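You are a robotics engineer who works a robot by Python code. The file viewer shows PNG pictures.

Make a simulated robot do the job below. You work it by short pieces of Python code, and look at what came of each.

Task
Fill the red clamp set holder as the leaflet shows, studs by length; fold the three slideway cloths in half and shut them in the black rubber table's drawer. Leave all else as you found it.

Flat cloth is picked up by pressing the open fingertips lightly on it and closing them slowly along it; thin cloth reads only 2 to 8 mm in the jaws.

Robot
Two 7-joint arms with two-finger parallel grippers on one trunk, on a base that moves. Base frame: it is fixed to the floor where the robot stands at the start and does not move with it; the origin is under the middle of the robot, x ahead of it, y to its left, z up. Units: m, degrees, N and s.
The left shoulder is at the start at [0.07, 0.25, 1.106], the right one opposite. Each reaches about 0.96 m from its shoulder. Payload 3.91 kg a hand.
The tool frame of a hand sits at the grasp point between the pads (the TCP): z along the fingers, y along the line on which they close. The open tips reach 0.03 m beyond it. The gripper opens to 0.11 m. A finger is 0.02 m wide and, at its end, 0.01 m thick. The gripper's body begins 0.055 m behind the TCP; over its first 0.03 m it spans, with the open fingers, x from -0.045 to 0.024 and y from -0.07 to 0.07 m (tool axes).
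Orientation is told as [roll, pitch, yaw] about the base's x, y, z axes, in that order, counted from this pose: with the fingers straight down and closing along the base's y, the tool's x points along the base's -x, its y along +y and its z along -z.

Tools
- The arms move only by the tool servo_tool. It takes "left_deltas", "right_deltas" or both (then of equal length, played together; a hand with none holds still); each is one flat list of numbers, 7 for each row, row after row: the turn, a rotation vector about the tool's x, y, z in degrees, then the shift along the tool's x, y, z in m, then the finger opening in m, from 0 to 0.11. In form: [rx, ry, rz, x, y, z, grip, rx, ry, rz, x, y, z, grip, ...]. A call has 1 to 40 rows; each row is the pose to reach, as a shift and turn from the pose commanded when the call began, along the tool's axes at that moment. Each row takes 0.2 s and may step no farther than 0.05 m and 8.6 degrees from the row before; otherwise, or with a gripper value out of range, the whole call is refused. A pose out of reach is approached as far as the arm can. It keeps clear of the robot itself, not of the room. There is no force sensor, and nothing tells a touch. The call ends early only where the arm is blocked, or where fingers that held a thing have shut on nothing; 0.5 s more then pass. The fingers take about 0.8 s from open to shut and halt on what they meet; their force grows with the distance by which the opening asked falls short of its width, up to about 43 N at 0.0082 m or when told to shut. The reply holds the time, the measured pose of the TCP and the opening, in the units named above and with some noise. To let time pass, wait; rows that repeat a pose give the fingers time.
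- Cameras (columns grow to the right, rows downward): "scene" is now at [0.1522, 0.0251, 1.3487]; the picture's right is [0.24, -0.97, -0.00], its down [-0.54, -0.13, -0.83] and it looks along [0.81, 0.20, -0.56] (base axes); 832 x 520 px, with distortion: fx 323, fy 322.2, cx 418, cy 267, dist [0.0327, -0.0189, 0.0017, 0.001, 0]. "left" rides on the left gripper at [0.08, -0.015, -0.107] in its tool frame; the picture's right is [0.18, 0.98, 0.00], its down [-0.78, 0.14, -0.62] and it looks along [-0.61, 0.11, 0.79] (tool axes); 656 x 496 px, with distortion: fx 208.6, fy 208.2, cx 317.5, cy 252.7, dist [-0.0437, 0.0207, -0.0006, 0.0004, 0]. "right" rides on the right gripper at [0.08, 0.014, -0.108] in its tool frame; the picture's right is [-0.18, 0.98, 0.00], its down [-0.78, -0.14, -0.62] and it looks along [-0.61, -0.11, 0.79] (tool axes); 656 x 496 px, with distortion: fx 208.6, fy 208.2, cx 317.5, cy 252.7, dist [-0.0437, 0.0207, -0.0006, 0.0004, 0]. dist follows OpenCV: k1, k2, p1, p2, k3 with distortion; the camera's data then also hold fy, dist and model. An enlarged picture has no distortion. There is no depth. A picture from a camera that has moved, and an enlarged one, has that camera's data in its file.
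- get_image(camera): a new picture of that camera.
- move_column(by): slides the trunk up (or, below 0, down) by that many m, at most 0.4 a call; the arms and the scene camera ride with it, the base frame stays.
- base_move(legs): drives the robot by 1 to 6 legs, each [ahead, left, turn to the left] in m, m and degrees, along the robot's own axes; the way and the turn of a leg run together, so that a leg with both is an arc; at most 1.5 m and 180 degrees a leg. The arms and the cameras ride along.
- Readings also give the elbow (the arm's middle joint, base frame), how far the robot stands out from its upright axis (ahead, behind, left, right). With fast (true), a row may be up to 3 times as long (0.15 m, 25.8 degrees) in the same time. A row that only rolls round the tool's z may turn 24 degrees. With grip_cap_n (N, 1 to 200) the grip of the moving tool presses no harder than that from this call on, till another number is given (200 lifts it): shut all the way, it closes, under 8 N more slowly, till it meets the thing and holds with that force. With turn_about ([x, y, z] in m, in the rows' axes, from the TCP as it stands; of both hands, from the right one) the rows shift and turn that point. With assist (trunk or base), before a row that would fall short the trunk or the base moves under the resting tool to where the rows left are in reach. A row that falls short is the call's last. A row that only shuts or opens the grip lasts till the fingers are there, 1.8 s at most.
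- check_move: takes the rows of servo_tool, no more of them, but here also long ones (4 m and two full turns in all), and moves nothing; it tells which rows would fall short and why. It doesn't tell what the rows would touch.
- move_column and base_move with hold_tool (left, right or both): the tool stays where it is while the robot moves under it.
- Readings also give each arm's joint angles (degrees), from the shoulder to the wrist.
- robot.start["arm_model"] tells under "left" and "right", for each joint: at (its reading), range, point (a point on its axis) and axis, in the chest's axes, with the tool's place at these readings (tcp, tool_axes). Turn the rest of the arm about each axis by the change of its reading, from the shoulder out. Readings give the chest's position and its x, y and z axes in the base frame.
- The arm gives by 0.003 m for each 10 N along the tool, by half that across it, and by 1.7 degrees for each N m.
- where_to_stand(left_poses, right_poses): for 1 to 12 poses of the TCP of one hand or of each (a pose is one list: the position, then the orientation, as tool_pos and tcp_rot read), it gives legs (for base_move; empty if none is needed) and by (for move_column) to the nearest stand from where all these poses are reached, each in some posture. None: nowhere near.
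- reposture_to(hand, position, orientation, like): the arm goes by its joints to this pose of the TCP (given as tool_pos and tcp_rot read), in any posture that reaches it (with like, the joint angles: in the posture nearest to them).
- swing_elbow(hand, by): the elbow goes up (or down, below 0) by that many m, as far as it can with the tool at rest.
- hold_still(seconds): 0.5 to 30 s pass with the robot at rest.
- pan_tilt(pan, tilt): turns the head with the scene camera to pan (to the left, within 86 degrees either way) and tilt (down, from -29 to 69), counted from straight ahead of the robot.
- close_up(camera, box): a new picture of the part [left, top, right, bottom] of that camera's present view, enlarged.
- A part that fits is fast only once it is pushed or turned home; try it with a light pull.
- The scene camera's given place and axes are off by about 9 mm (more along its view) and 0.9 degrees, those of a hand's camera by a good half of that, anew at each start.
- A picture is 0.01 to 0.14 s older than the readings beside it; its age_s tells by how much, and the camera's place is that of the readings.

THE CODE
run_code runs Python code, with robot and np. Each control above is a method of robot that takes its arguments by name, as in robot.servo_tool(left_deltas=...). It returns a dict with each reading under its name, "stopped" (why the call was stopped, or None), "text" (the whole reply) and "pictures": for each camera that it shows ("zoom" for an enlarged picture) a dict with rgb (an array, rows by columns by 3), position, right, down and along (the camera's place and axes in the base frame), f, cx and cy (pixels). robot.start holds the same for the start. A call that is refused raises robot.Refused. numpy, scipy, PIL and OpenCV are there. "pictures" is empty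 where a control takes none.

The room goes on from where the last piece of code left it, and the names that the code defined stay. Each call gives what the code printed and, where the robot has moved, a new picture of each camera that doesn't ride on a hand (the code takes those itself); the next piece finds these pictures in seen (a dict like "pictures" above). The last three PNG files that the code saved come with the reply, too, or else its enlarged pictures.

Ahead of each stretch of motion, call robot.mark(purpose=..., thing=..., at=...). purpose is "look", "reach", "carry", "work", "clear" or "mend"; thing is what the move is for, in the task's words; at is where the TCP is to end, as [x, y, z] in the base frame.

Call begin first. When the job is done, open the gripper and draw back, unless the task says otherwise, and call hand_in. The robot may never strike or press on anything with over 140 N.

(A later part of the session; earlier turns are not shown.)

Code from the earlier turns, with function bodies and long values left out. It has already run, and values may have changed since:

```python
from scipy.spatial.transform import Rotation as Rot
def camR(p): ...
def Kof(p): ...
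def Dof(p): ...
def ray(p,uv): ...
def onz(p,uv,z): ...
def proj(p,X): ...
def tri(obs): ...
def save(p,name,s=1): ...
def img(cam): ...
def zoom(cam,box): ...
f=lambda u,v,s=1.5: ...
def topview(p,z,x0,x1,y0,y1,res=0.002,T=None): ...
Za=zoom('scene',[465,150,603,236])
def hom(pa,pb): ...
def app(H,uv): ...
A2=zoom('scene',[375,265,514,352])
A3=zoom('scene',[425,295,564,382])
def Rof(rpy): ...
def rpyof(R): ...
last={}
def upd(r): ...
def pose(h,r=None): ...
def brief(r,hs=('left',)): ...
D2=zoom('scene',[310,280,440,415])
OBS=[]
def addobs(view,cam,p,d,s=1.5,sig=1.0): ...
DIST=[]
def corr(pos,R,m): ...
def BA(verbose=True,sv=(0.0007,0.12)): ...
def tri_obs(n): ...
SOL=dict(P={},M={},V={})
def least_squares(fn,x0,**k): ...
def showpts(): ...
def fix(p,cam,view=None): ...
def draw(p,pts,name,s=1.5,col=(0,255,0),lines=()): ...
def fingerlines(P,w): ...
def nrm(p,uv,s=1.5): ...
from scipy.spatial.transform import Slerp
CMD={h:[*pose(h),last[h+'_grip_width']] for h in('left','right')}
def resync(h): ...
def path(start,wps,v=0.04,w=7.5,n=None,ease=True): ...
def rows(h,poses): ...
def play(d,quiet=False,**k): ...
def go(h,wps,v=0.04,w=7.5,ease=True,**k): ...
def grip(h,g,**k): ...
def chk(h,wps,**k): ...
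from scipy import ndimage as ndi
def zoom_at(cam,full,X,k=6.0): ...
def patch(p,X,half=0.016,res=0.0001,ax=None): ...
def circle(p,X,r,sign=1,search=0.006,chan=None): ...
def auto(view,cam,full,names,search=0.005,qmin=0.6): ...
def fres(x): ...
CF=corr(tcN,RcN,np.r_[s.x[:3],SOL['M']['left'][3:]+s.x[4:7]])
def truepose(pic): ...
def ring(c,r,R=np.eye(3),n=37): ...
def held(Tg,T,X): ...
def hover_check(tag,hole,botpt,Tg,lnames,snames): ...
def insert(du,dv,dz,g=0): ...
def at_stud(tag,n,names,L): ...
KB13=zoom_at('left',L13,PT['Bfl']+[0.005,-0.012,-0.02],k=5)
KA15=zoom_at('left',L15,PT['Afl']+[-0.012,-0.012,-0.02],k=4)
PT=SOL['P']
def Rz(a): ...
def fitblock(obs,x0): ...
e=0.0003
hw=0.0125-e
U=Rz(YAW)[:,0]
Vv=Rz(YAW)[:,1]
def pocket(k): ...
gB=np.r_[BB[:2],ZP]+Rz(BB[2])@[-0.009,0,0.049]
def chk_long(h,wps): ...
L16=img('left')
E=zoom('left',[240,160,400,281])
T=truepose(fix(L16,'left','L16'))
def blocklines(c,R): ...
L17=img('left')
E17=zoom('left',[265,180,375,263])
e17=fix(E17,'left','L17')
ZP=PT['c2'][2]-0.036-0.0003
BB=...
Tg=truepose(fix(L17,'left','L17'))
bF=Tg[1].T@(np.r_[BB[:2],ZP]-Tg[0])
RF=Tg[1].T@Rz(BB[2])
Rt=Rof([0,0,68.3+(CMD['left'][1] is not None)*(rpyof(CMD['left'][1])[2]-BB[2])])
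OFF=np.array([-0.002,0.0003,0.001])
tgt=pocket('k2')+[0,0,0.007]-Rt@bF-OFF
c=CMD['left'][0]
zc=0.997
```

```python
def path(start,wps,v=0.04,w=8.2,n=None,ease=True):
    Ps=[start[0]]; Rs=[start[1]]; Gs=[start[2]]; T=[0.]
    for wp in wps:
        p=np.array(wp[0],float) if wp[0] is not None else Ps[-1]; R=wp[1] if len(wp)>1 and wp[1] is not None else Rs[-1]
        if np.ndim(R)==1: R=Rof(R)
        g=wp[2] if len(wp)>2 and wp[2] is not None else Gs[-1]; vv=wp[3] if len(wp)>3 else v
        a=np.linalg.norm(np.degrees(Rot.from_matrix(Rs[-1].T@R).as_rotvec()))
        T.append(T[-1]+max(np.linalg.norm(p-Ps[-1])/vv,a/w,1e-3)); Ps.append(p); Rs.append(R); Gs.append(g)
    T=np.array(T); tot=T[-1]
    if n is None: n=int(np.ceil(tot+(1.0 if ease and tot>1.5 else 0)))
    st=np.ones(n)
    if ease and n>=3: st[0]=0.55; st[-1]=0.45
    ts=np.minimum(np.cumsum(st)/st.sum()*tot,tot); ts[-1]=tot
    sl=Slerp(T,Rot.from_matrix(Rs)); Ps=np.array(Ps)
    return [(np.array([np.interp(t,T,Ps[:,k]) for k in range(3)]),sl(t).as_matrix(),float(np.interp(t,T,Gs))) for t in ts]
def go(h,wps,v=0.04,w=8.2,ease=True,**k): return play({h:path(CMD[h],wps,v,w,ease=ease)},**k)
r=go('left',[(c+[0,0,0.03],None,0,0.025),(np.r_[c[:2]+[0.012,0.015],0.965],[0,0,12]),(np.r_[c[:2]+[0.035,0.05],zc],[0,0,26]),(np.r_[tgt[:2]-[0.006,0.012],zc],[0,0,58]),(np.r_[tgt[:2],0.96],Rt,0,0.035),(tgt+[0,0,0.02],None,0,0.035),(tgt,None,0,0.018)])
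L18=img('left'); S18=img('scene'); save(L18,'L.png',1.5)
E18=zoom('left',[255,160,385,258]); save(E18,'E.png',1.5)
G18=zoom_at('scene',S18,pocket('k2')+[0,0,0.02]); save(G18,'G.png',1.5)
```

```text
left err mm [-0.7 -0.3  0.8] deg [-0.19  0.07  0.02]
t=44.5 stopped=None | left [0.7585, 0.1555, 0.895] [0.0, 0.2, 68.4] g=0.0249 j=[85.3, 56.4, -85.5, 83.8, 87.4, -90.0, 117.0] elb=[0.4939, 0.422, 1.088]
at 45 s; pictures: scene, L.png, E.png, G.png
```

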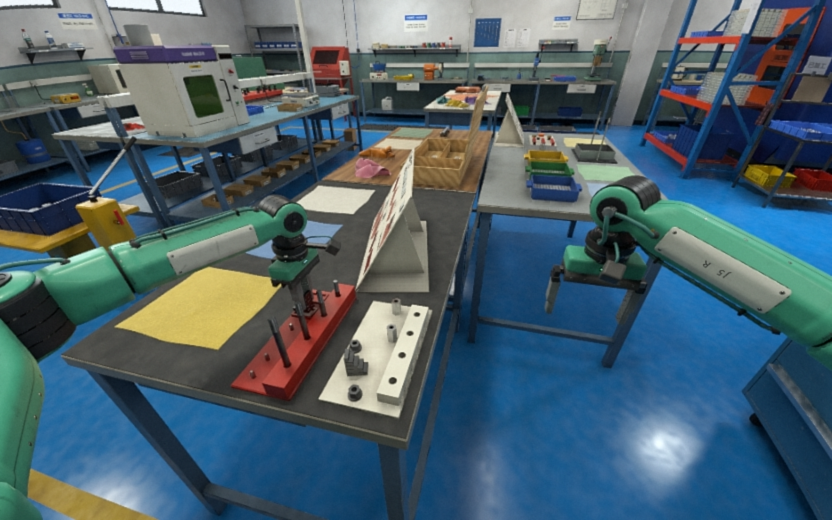

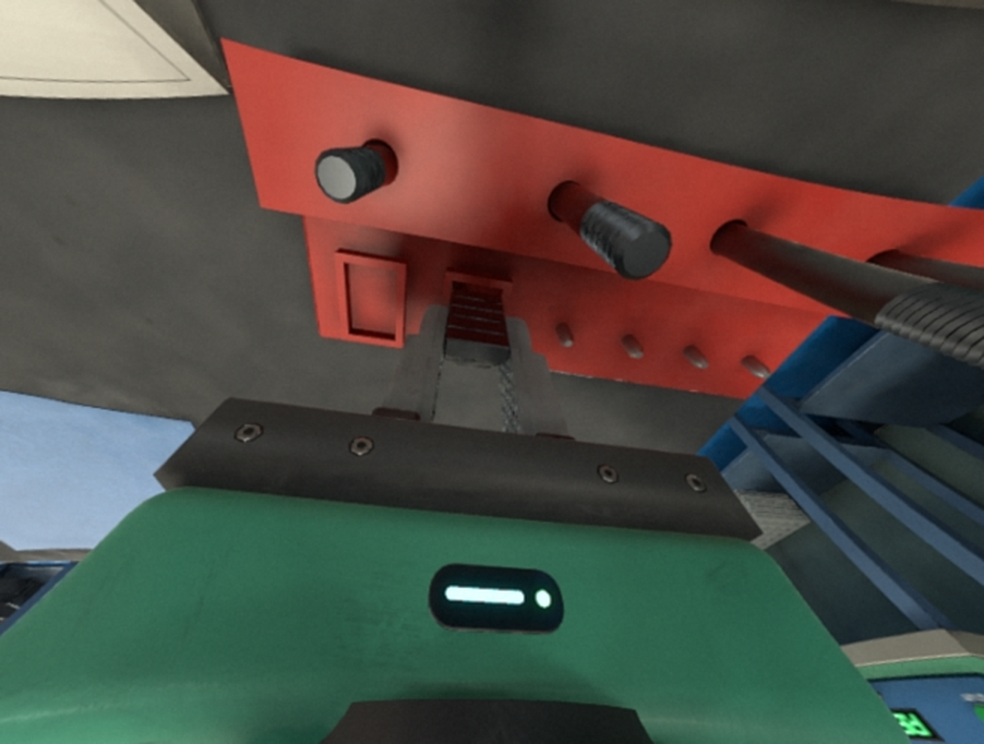

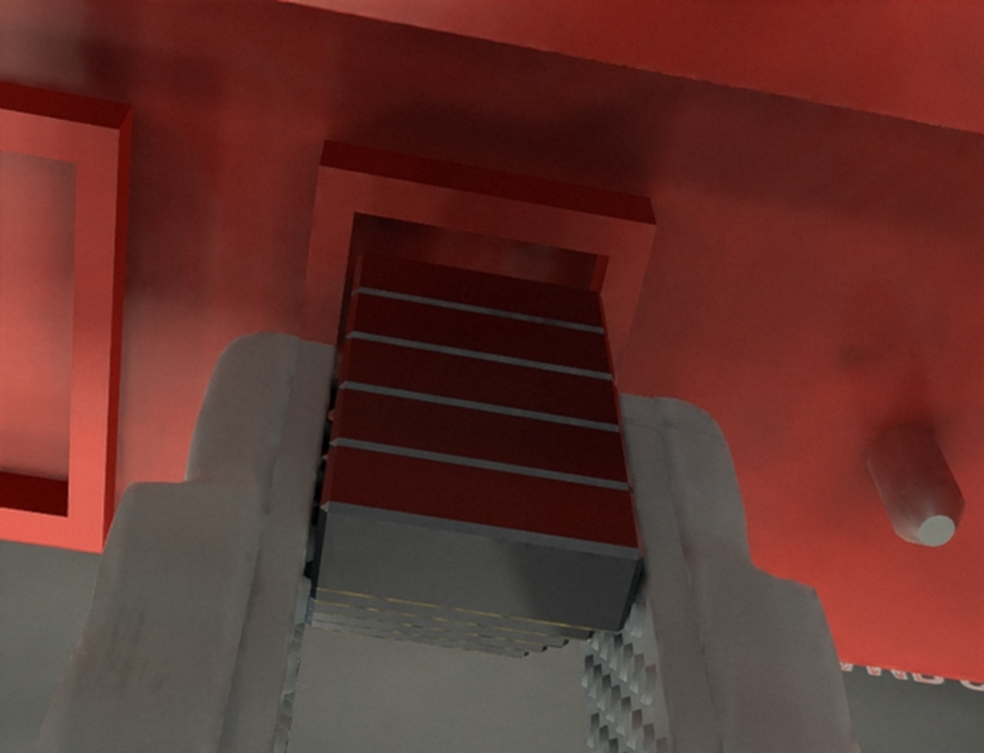

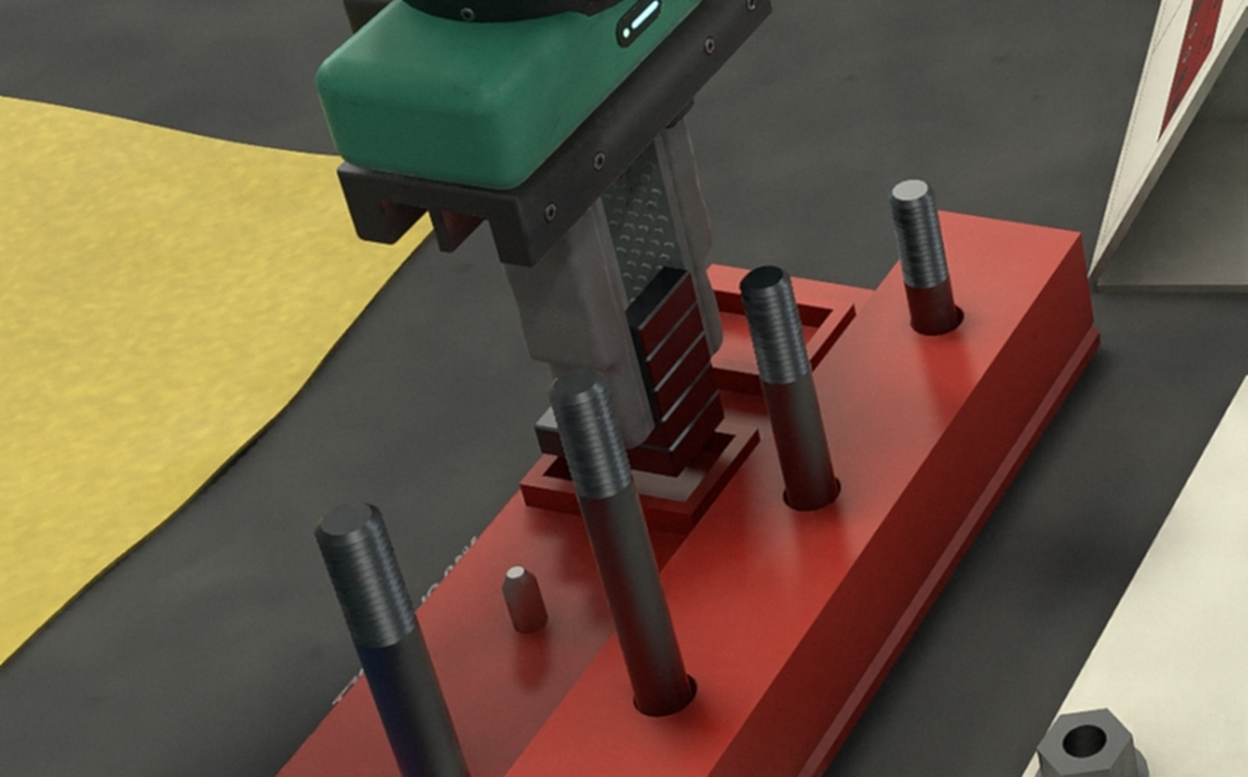

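```python
auto('L18','left',L18,['p1','p2','p3','p4']); auto('S18','scene',S18,['p1','p3','p4','c1','c2','f1','f2'])
addobs('L18','left',E18,dict(k2fb=(354,212),k2nb=(608,255),k1nb=(78,164),k1nf=(68,516)))
OBS[:]=[o for o in OBS if not(o[0] in('S0','S1') and o[1][0]=='k')]
BA(False); print(SOL['M']['left'][:3]*1000,SOL['V']['L18'][:3]*1000,np.degrees(SOL['V']['L18'][3:]))
T=truepose(fix(L18,'left','L18')); b=T[0]+T[1]@bF; Rb=T[1]@RF; d=b-pocket('k2')
print('block-pocket u,v,z',np.round(np.array([d@U,d@Vv,d[2]])*1000,2),'block rpy',Rot.from_matrix(Rb).as_euler('xyz',degrees=True),'OFF',T[0]-CMD['left'][0])
rim=lambda k:(np.array([PT[k+s_] for s_ in('ff','fb','nb','nf','ff')]),(0,255,255))
draw(fix(E18,'left','L18'),[],'E.png',lines=blocklines(b,Rb)+[rim('k2')]); 
im=draw(fix(G18,'scene','S18'),[],None,s=4,lines=blocklines(b,Rb)+[rim('k2')]); save(im[650:1450,1250:2250],'G.png')
```

```text
p1 [ 0.   -1.72] r 2.02 q 0.94; p2 [ 0.07 -1.84] r 2.02 q 0.81; p3 [ 0.07 -1.84] r 2.03 q 0.71; p4 [-0.05 -1.83] r 2.03 q 0.75; 
p1 [0.03 0.11] r 2.04 q 1.00; p3 [0.03 0.1 ] r 2.03 q 1.00; p4 [-0.03  0.08] r 2.03 q 1.00; c1 [-0.01  0.1 ] r 4.99 q 0.96; c2 [0.07 0.13] r 5.00 q 1.00; f1 [-0.02  0.09] r 5.01 q 1.00; f2 [-0.07  0.1 ] r 5.06 q 1.00; 
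[1.7626 2.3951 8.5816] [0.0869 0.2146 0.1584] [-0.015  -0.0276  0.0177]
block-pocket u,v,z [-0.03  0.03  7.  ] block rpy [ 0.0762 -0.0106 68.363 ] OFF [-0.0009 -0.0002  0.0003]
at 45 s; pictures: auto.png, E.png, G.png
```

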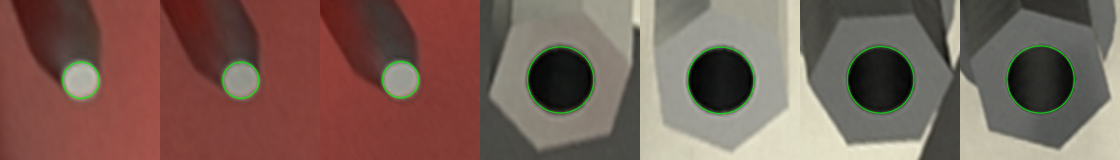

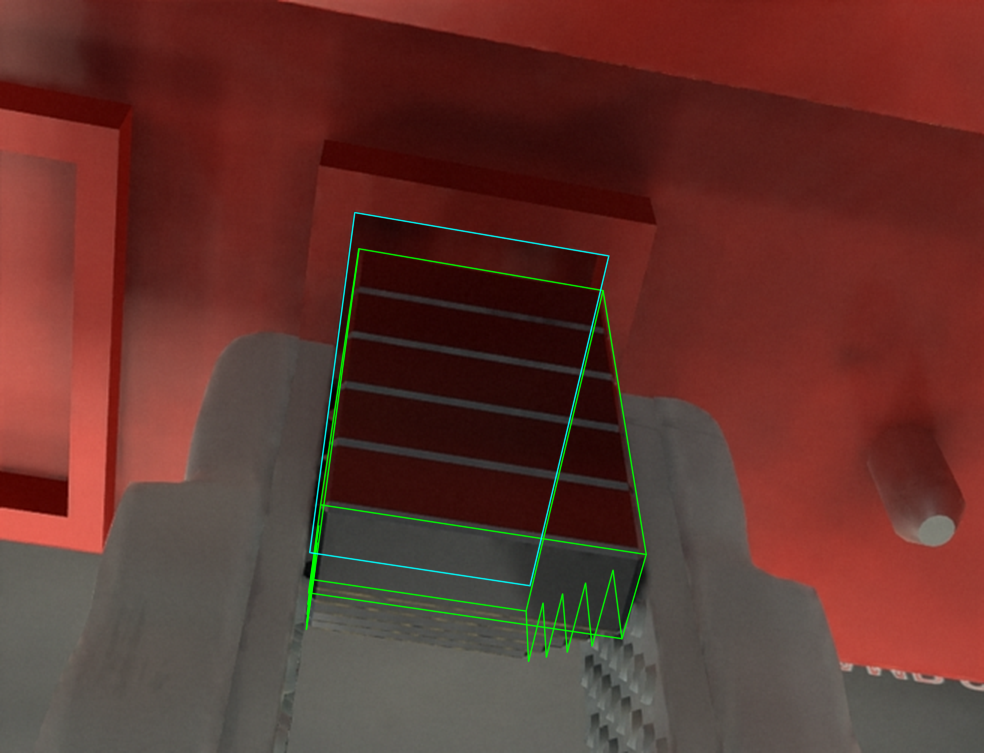

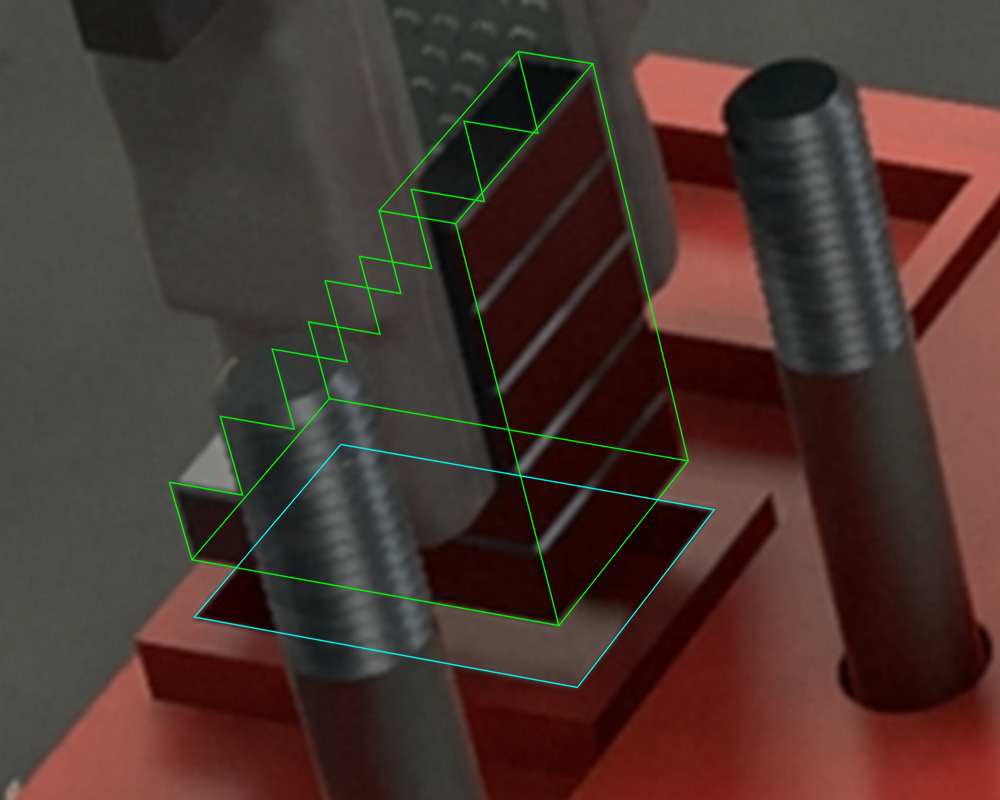

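```python
c=CMD['left'][0]
r=go('left',[(c-[0,0,0.0155],None,0,0.005)])
L19=img('left'); E19=zoom('left',[255,160,385,258]); save(E19,'E.png',1.0)
G19=zoom_at('scene',img('scene'),pocket('k2')+[0,0,0.02]); save(G19,'G.png',1.0)
```

```text
left err mm [-1.1 -0.3  1.9] deg [-0.19  0.07  0.02]
t=45.7 stopped=None | left [0.7581, 0.1555, 0.8806] [0.0, 0.2, 68.4] g=0.0249 j=[83.9, 56.3, -85.6, 83.8, 86.7, -88.6, 117.0] elb=[0.4941, 0.4219, 1.082]
at 46 s; pictures: scene, E.png, G.png
```

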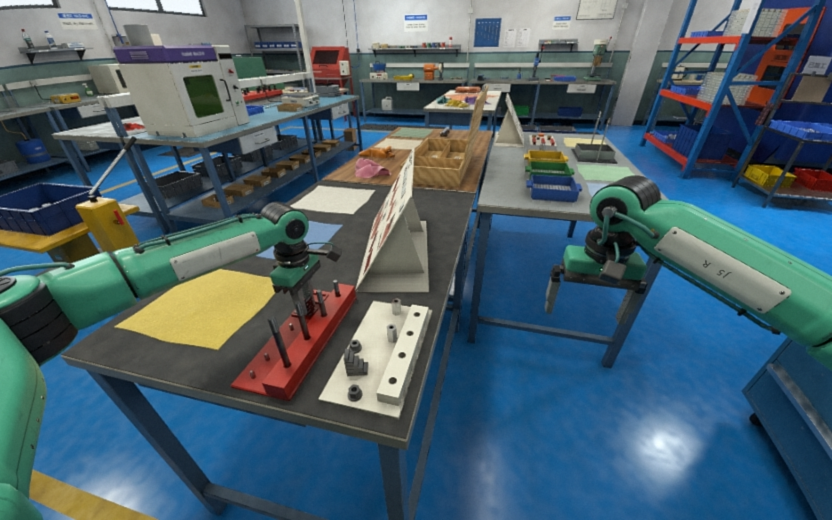

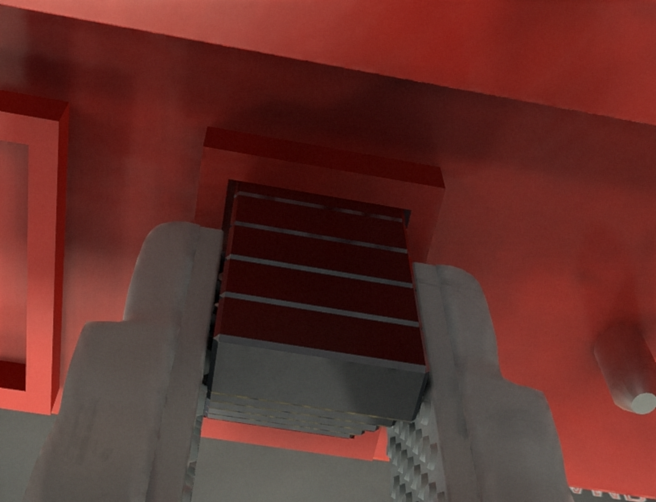

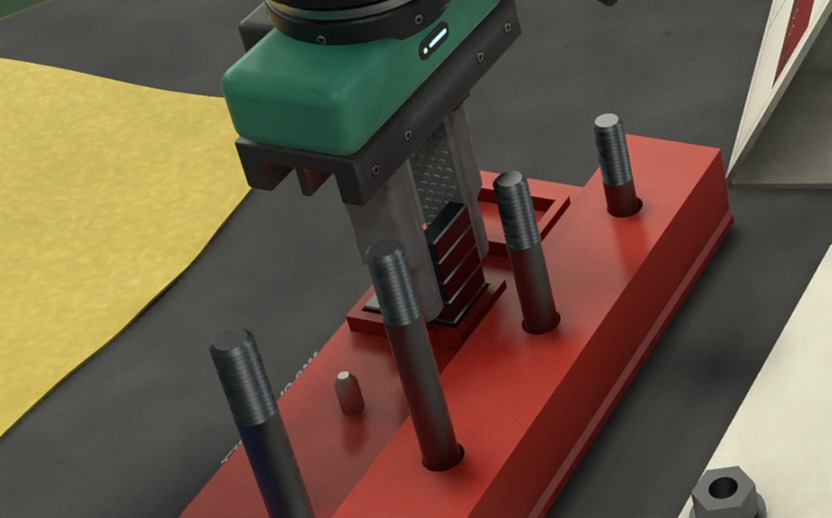

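```python
ZP=PT['c2'][2]-0.0363
a3=fix(A3,'scene','S0'); d2=fix(D2,'scene','S1'); ka=fix(KA15,'left','L15')
BA_=fitblock([(ka,(496,346),(-.02+e,-hw,.05)),(ka,(456,351),(-.012-e,-hw,.05)),(ka,(552,472),(-.02+e,hw,.05)),(ka,(515,477),(-.012-e,hw,.05)),(ka,(586,255),(-.02+e,-hw,0)),(ka,(632,366),(-.02+e,hw,0)),(ka,(389,298),(.02-e,-hw,.01)),
  (a3,(288,684),(-.02+e,-hw,0)),(a3,(470,730),(.02-e,-hw,0)),(d2,(462,555),(-.02+e,-hw,0)),(d2,(582,547),(.02-e,-hw,0))],[0.578,0.036,-94])
gA=np.r_[BA_[:2],ZP]+Rz(BA_[2])@[-0.008,0,0.049]
c=CMD['left'][0]
robot.mark(purpose='clear',thing='step block',at=[float(x) for x in c+[0,0,0.05]])
r=grip('left',0.036,quiet=True)
OFF=np.array([-0.001,0.0,0.0005]); tgt=gA-OFF; ya=BA_[2]+180
robot.mark(purpose='reach',thing='second step block',at=[float(x) for x in tgt])
r=go('left',[(c+[0,0,0.04],None,0.036,0.025),(np.r_[c[:2]+[-0.005,-0.012],0.985],[0,0,71]),([0.715,0.08,0.997],[0,0,76]),([0.62,0.045,0.985],[0,0,84]),(tgt+[0.003,0,0.055],[0,0,ya],0.038,0.035),(tgt+[0,0,0.035],None,0.038,0.025),(tgt,None,0.038,0.02)])
L20=img('left'); E=zoom('left',[240,160,400,281])
auto('L20','left',L20,['f1','c2','f2','c1']); BA(False); T=truepose(fix(L20,'left','L20')); print('OFF',T[0]-CMD['left'][0],'grasp pt in fingers',T[1].T@(gA-T[0]),rpyof(T[1]))
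draw(fix(E,'left','L20'),[],'E.png',lines=blocklines(np.r_[BA_[:2],ZP],Rz(BA_[2])))
```

```text
[  0.5792   0.0356 -93.003 ] [-2.1  0.4 -2.1  1.   0.1  0.5 -0.3  0.6  2.  -0.7  1.4  0.4 -1.   0.3 -1.   1.6 -1.5 -0.4  0.1  1.5 -0.4  1.4]
left err mm [-1.1 -0.5  0.9] deg [0.  0.  0.3]
t=49.7 stopped=None | left [0.5795, 0.0431, 0.8782] [0.0, 0.0, 87.3] g=0.0390 j=[84.1, 54.0, -87.9, 114.5, 85.6, -89.0, 169.0] elb=[0.5019, 0.407, 1.0792]
f1 [ 0.31 -0.35] r 5.11 q 1.00; c2 [ 0.41 -0.46] r 5.14 q 1.00; f2 [ 0.08 -0.42] r 5.12 q 1.00; 
OFF [-0.0013 -0.0003  0.0006] grasp pt in fingers [-0.0003 -0.0003  0.0001] [ 0.1544 -0.1573 87.1112]
at 50 s; pictures: scene, auto.png, E.png
```

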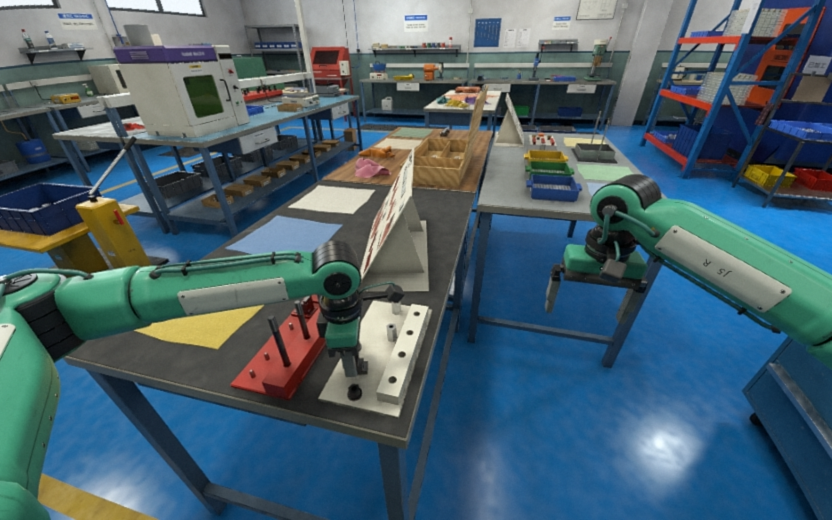

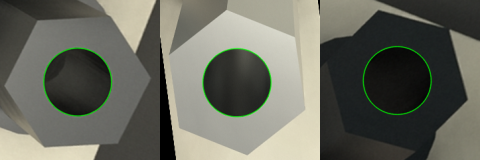

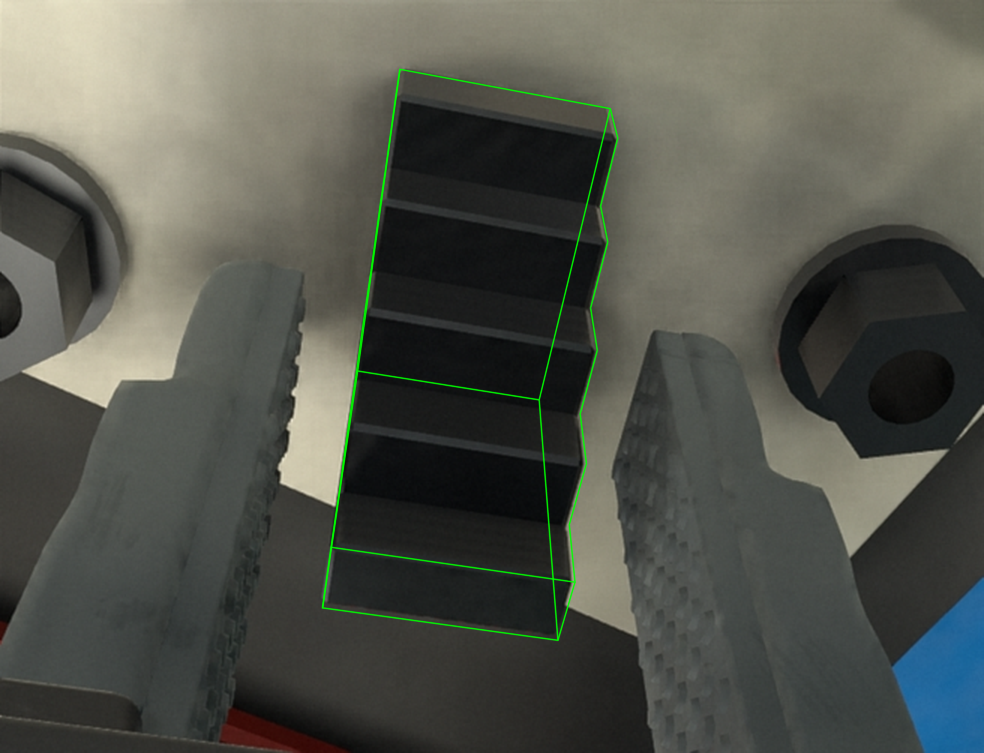

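```python
def rows(h,poses):
    p0,Rr,_=CMD[h]; out=[]; prev=np.zeros(3)
    for p,R,g in poses:
        rv=np.degrees(Rot.from_matrix(Rr.T@R).as_rotvec()); a=np.linalg.norm(rv)
        if a>90:
            alt=rv*(a-360)/a
            if np.linalg.norm(alt-prev)<np.linalg.norm(rv-prev): rv=alt
        prev=rv; out+=list(rv)+list(Rr.T@(p-p0))+[min(max(g,0),0.11)]
    return [float(x) for x in out]
r=grip('left',0.0)
L21=img('left'); E21=zoom('left',[240,160,400,281]); auto('L21','left',L21,['f1','c2','f2']); BA(False)
Tg=truepose(fix(L21,'left','L21'))
bF=Tg[1].T@(np.r_[BA_[:2],ZP]-Tg[0]); bF[1]=0; RF=Tg[1].T@Rz(rpyof(Tg[1])[2]-180+0.1); print(bF,rpyof(Tg[1]))
draw(fix(E21,'left','L21'),[],'E0.png',s=1,lines=blocklines(Tg[0]+Tg[1]@bF,Tg[1]@RF))
Rt=Rof([0,0,-111.7]); OFF=np.array([-0.0012,0.0,0.0005])
tgt=pocket('k1')+[0,0,0.007]-Rt@bF-OFF; c=CMD['left'][0]; print(tgt)
robot.mark(purpose='carry',thing='second step block',at=[float(x) for x in tgt-[0,0,0.015]])
r=go('left',[(c+[0,0,0.03],None,0,0.025),(np.r_[c[:2]+[0.01,-0.008],0.95],[0,0,76]),([0.625,0.025,0.99],[0,0,45]),([0.68,0.03,1.0],[0,0,0]),([0.745,0.065,1.0],[0,0,-45]),([0.795,0.115,0.995],[0,0,-85]),(np.r_[tgt[:2],0.965],Rt,0,0.035),(tgt+[0,0,0.02],None,0,0.035),(tgt,None,0,0.018)])
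L22=img('left'); S22=img('scene')
E22=zoom('left',[240,150,400,271]); save(E22,'E.png',1.5)
G22=zoom_at('scene',S22,pocket('k1')+[0,0,0.02]); save(G22,'G.png',1.5)
```

```text
left err mm [-1.  -0.6  1. ] deg [0.  0.1 0.3]
t=50.6 stopped=None | left [0.5796, 0.043, 0.8783] [0.1, 0.0, 87.3] g=0.0249 j=[84.1, 54.0, -87.8, 114.4, 85.6, -89.0, 168.9] elb=[0.5019, 0.407, 1.0792]
f1 [-0.04 -0.11] r 5.10 q 1.00; c2 [-0.  -0.1] r 5.12 q 1.00; f2 [-0.1  -0.16] r 5.11 q 1.00; 
[0.0077 0.     0.0494] [ 0.2058 -0.1476 87.0997]
[0.8107 0.1354 0.8946]
left err mm [-0.6  0.3  0.9] deg [-0.13 -0.06  0.2 ]
t=56.9 stopped=None | left [0.8101, 0.1357, 0.8955] [0.1, -0.1, -111.5] g=0.0249 j=[85.5, 48.6, -84.6, 70.3, 86.4, -90.5, -68.7] elb=[0.5198, 0.3739, 1.0858]
at 57 s; pictures: scene, E0.png, E.png, G.png
```

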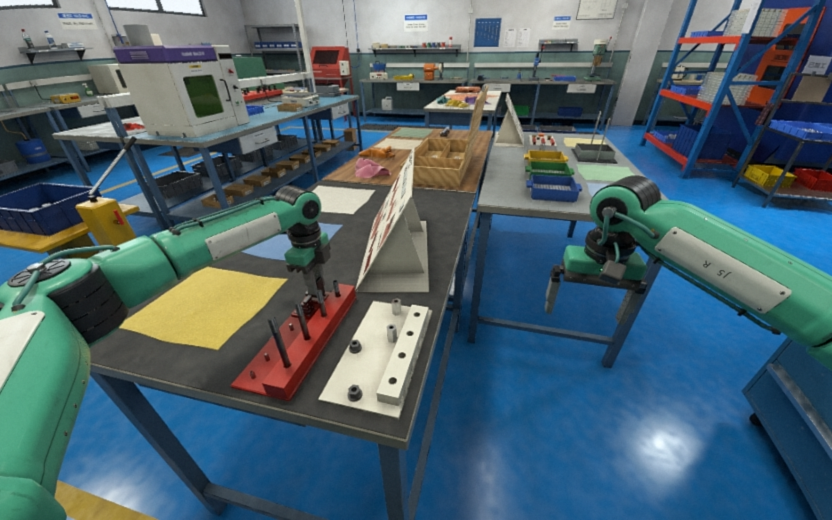

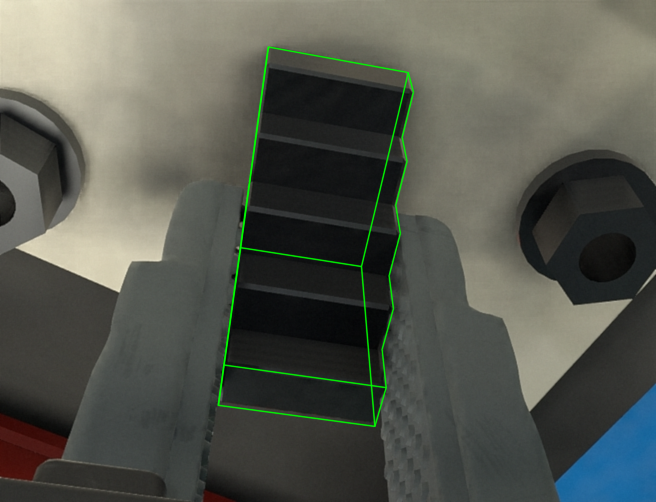

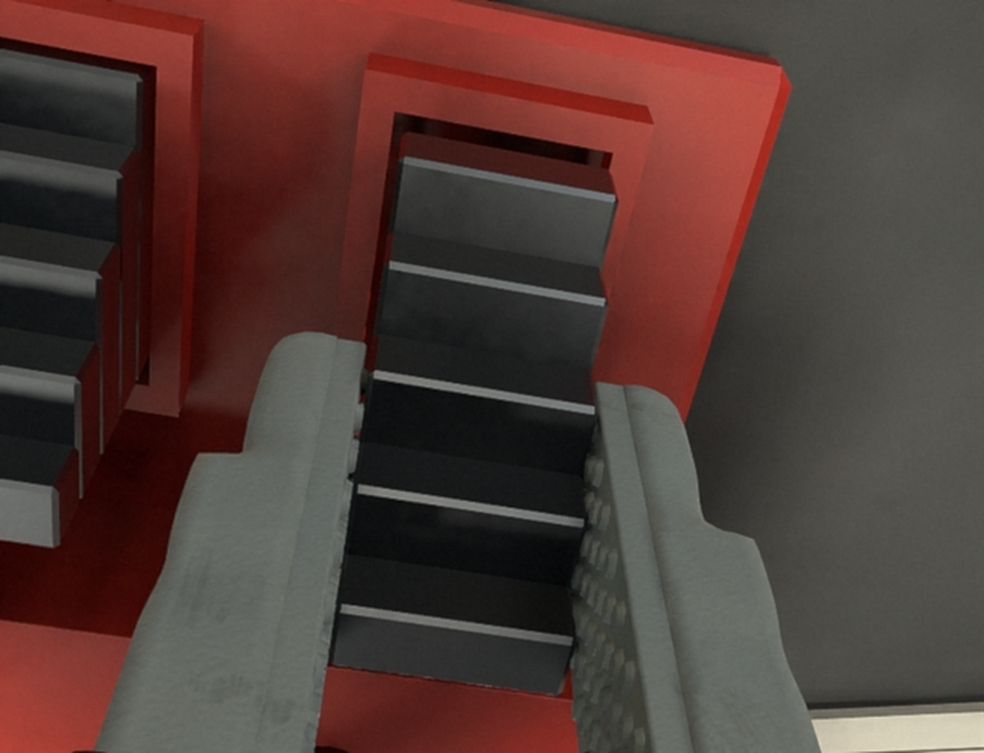

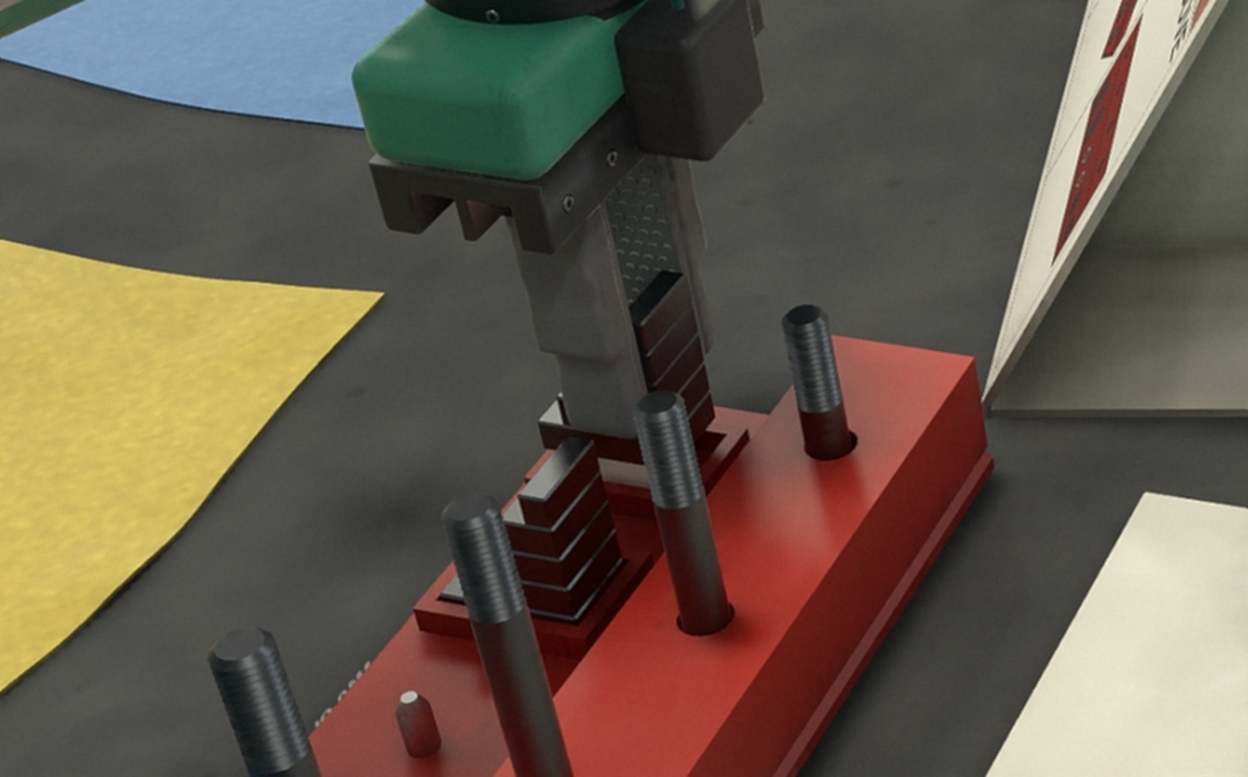

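```python
auto('L22','left',L22,['p1','p2','p3','p4']); auto('S22','scene',S22,['p1','p3','p4','c1','c2','f1','f2'])
addobs('L22','left',E22,dict(k1nf=(394,112),k1ff=(613,153),k2ff=(157,68),k2fb=(148,385)))
BA(False); print(SOL['M']['left'][:3]*1000,SOL['V']['L22'][:3]*1000,np.degrees(SOL['V']['L22'][3:]))
T=truepose(fix(L22,'left','L22')); b=T[0]+T[1]@bF; Rb=T[1]@RF; d=b-pocket('k1')
print('block-pocket u,v,z',np.round(np.array([d@U,d@Vv,d[2]])*1000,2),'block rpy',Rot.from_matrix(Rb).as_euler('xyz',degrees=True),'OFF',T[0]-CMD['left'][0])
draw(fix(E22,'left','L22'),[],'E.png',lines=blocklines(b,Rb)+[rim('k1')]); 
im=draw(fix(G22,'scene','S22'),[],None,s=4,lines=blocklines(b,Rb)+[rim('k1')]); save(im[650:1450,1250:2250],'G.png')
```

```text
p1 [ 0.06 -0.34] r 2.01 q 0.89; p2 [ 0.22 -0.3 ] r 2.01 q 0.81; p3 [3.35 0.39] r 1.15 q 0.54; 
p1 [-0.01  0.08] r 2.01 q 1.00; p3 [0.03 0.1 ] r 2.03 q 1.00; p4 [-0.03  0.08] r 2.03 q 1.00; c1 [-0.01  0.08] r 4.99 q 0.99; c2 [0.04 0.08] r 4.99 q 1.00; f1 [-0.03  0.07] r 5.01 q 1.00; f2 [-0.1   0.09] r 5.06 q 1.00; 
[1.6519 2.4625 8.6881] [-0.0848 -0.1842 -0.0235] [ 0.0235 -0.0045 -0.042 ]
block-pocket u,v,z [0.43 0.86 6.63] block rpy [ 0.2087  0.0222 68.4652] OFF [-0.0004  0.0006  0.0003]
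at 57 s; pictures: auto.png, E.png, G.png
```

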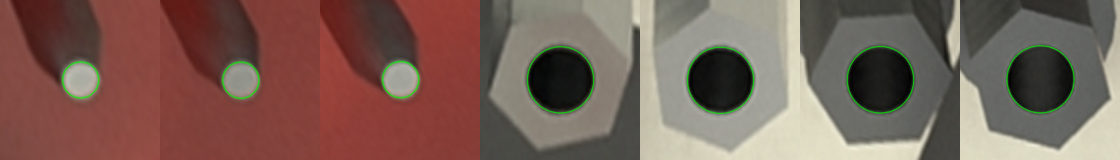

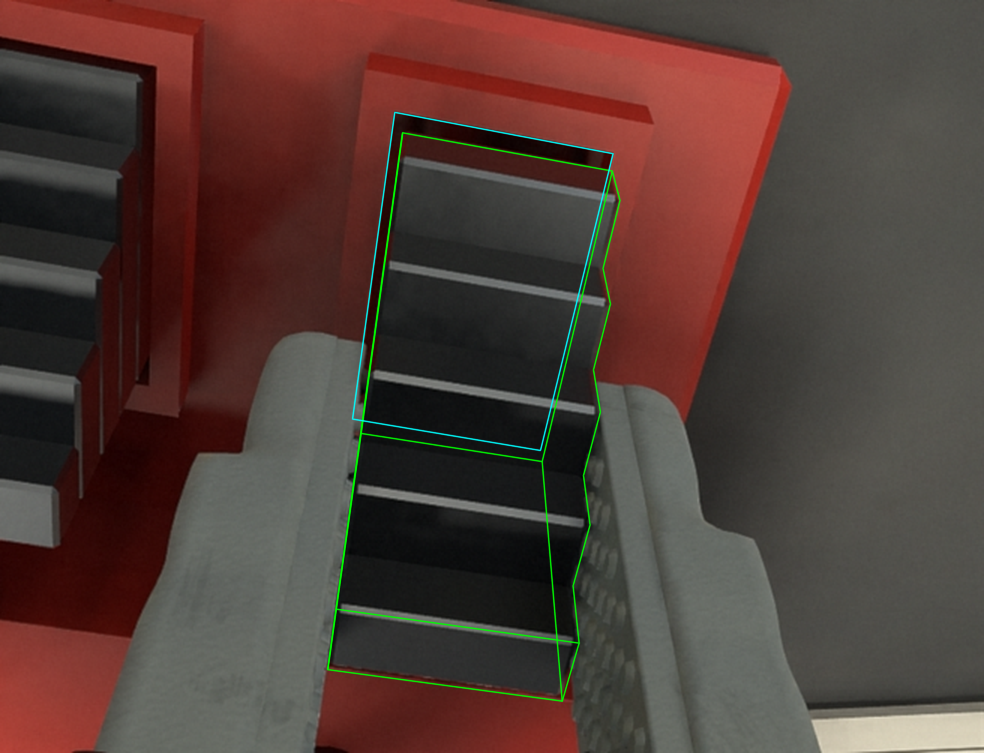

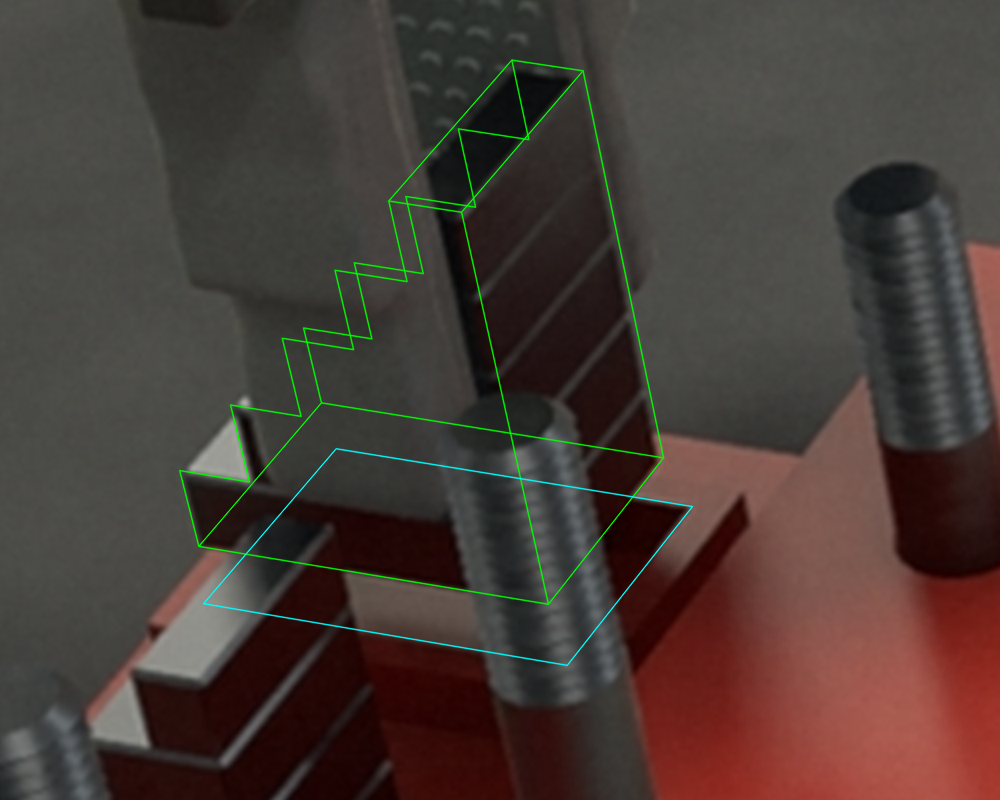

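```python
c=CMD['left'][0]-0.0003*U-0.0007*Vv
r=go('left',[(c-[0,0,0.002],None,0,0.003),(c-[0,0,0.0148],None,0,0.005)])
L23=img('left'); S23=img('scene'); E23=zoom('left',[240,150,400,271]); save(E23,'E.png',1.0)
T=(np.array(last['left_tool_pos']),Rof(last['left_tcp_rot']))
G23=zoom('scene',[250,205,400,320])
box=lambda x0,x1,y0,y1,z:T[0]+np.array([[x0,y0,z],[x1,y0,z],[x1,y1,z],[x0,y1,z],[x0,y0,z]])@T[1].T
draw(fix(G23,'scene','S22'),[T[0]+T[1]@CF[0]],'G.png',lines=[box(-.045,.024,-.07,.07,-.055),(box(-.045,.045,-.02,.02,-.115),(255,255,0)),(box(.07,.105,-.03,0,-.107),(0,255,255))])
def hexang(n,pic,view,cam):
    q=fix(pic,cam,view); im,g=patch(q,PT[n],0.013); I=ndi.gaussian_filter(im.astype(float).mean(-1),1.5); gx,gy=np.gradient(I); best=[]
    for a in np.arange(0,60,0.25):
        sc=0
        for k in range(6):
            t=np.radians(a+60*k); nn=np.array([np.cos(t),np.sin(t)]); tt=np.array([-nn[1],nn[0]]); P=130+95*nn+np.linspace(-48,48,25)[:,None]*tt
            sc+=np.sqrt(abs(np.mean(ndi.map_coordinates(gx,P.T,order=1)*nn[0]+ndi.map_coordinates(gy,P.T,order=1)*nn[1])))
        best.append(sc)
    return np.arange(0,60,0.25)[np.argmax(best)]
HEX={}
for n in('c1','c2','f1','f2'):
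    HEX[n]=hexang(n,zoom_at('scene',S23,PT[n]),'S22','scene'); print(n,PT[n],HEX[n])
print('c2',hexang('c2',KB13,'L13','left'))
s23=fix(S23,'scene','S22')
for nm,o in dict(base_near_l=[(fix(A2,'scene','S0'),f(897,240))]).items(): print(nm,onz(*o[0],0.819))
print('top near corner',tri([(fix(Za,'scene','S0'),(571,337)),(s23,(412,198))]))
```

```text
left err mm [-1.   0.5  1.7] deg [-0.17 -0.15  0.2 ]
t=58.2 stopped=None | left [0.8092, 0.1353, 0.8815] [0.2, -0.1, -111.5] g=0.0249 j=[84.1, 48.6, -84.6, 70.4, 85.9, -89.2, -68.6] elb=[0.519, 0.374, 1.0789]
c1 [ 0.7354 -0.0523  0.8653] 12.75
c2 [ 0.6517 -0.0361  0.8651] 38.25
f1 [0.6362 0.0417 0.846 ] 1.75
f2 [0.5256 0.0391 0.8458] 45.5
c2 38.0
base_near_l [0.8407 0.0448 0.819 ]
top near corner (array([ 0.8202, -0.103 ,  1.0827]), [0.001, 0.001])
at 58 s; pictures: scene, E.png, G.png
```

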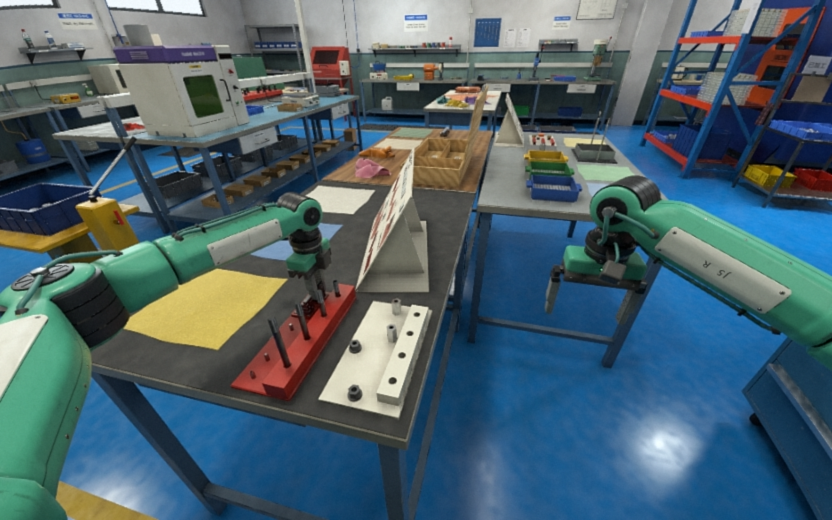

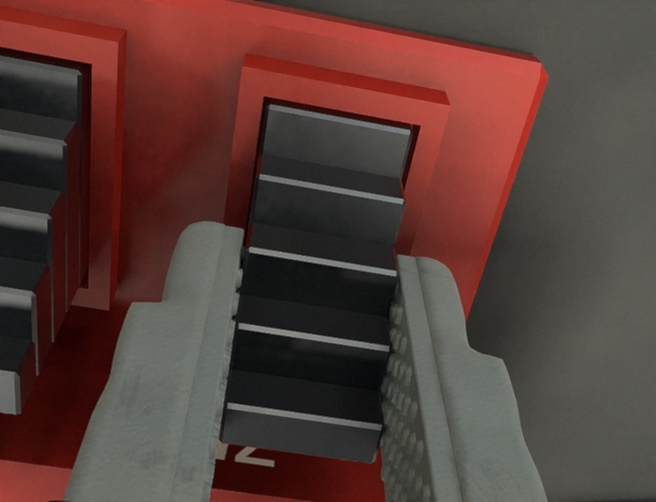

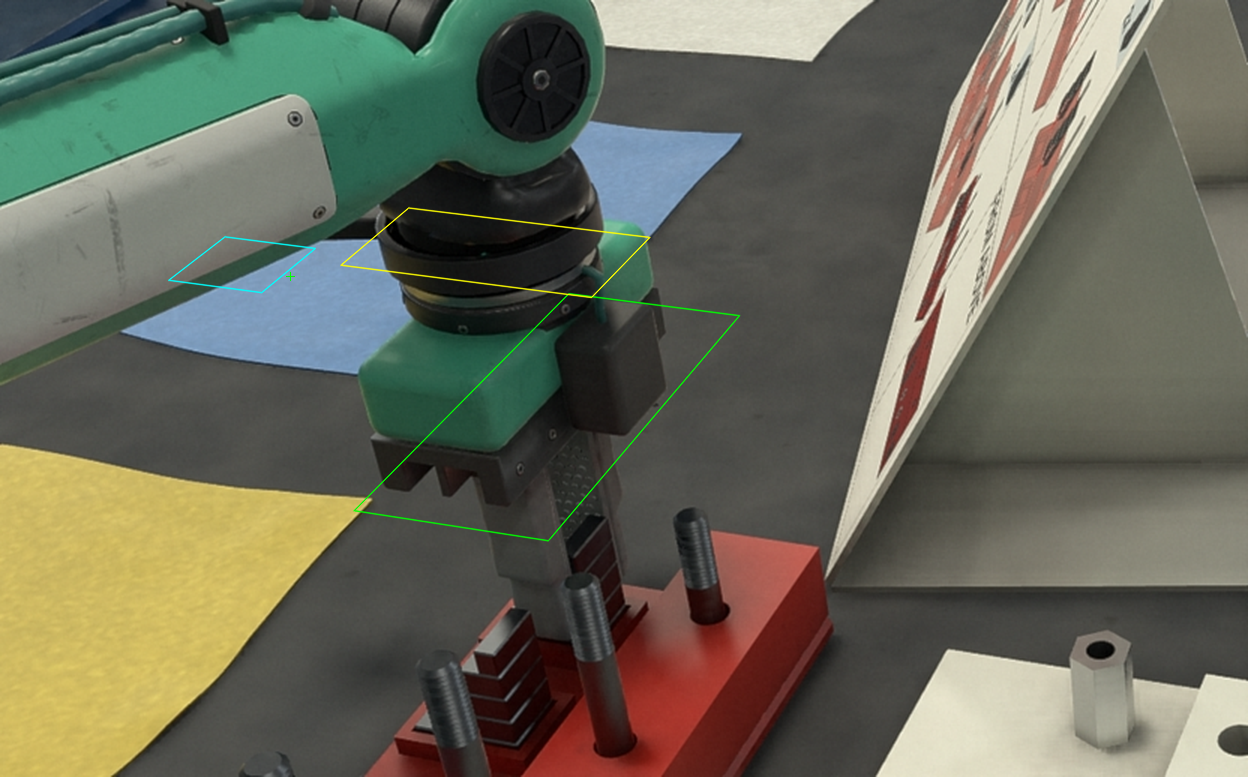

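```python
c=CMD['left'][0]
robot.mark(purpose='clear',thing='second step block',at=[float(x) for x in c+[0,0,0.05]])
r=grip('left',0.035,quiet=True)
OFF=np.array([-0.0008,0.0,0.0005]); tgt=PT['c2']+[0,0,0.012]-OFF; ya=HEX['c2']-150
robot.mark(purpose='reach',thing='coupling nut',at=[float(x) for x in tgt])
r=go('left',[(c+[0,0,0.04],None,0.035,0.025),(np.r_[c[:2]+[-0.008,-0.015],0.975],),([0.765,0.06,0.985],),(tgt+[0.025,0.022,0.075],[0,0,ya],0.032),(tgt+[0,0,0.035],None,0.032,0.03),(tgt,None,0.032,0.02)])
def hexlines(c,a,h,R=np.eye(3)):
    t=np.radians(a+30+60*np.arange(7)); P=np.c_[np.cos(t),np.sin(t),0*t]*0.0095/np.cos(np.pi/6)
    return [c+P@R.T,c+(P-[0,0,h])@R.T,ring(c,0.0051,R)]
def at_nut(tag,n,names,h):
    Lh=img('left'); E=zoom('left',[255,180,385,278])
    auto('L'+tag,'left',Lh,names); BA(False); T=truepose(fix(Lh,'left','L'+tag)); print('OFF',T[0]-CMD['left'][0],'nut top in fingers',T[1].T@(PT[n]-T[0]),rpyof(T[1]))
    draw(fix(E,'left','L'+tag),[],'E.png',s=1.2,lines=hexlines(PT[n],HEX[n],h)); return T
T=at_nut('24','c2',['c1','c2','f1','f2'],0.036)
```

```text
left err mm [-1.  -0.4  1.1] deg [ 0.06 -0.13  0.25]
t=61.8 stopped=None | left [0.6515, -0.0365, 0.8777] [0.1, 0.1, -111.5] g=0.0318 j=[83.2, 40.3, -85.6, 95.4, 84.5, -90.3, -35.2] elb=[0.5392, 0.32, 1.0701]
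c1 [ 0.51 -0.08] r 5.11 q 1.00; c2 [ 0.41 -0.08] r 5.11 q 1.00; f1 [ 0.39 -0.03] r 5.12 q 0.81; f2 [ 0.38 -0.09] r 5.11 q 1.00; 
OFF [-0.0014 -0.0001  0.0006] nut top in fingers [0.0004 0.0006 0.0121] [  -0.0081   -0.0561 -111.6286]
at 62 s; pictures: scene, auto.png, E.png
```

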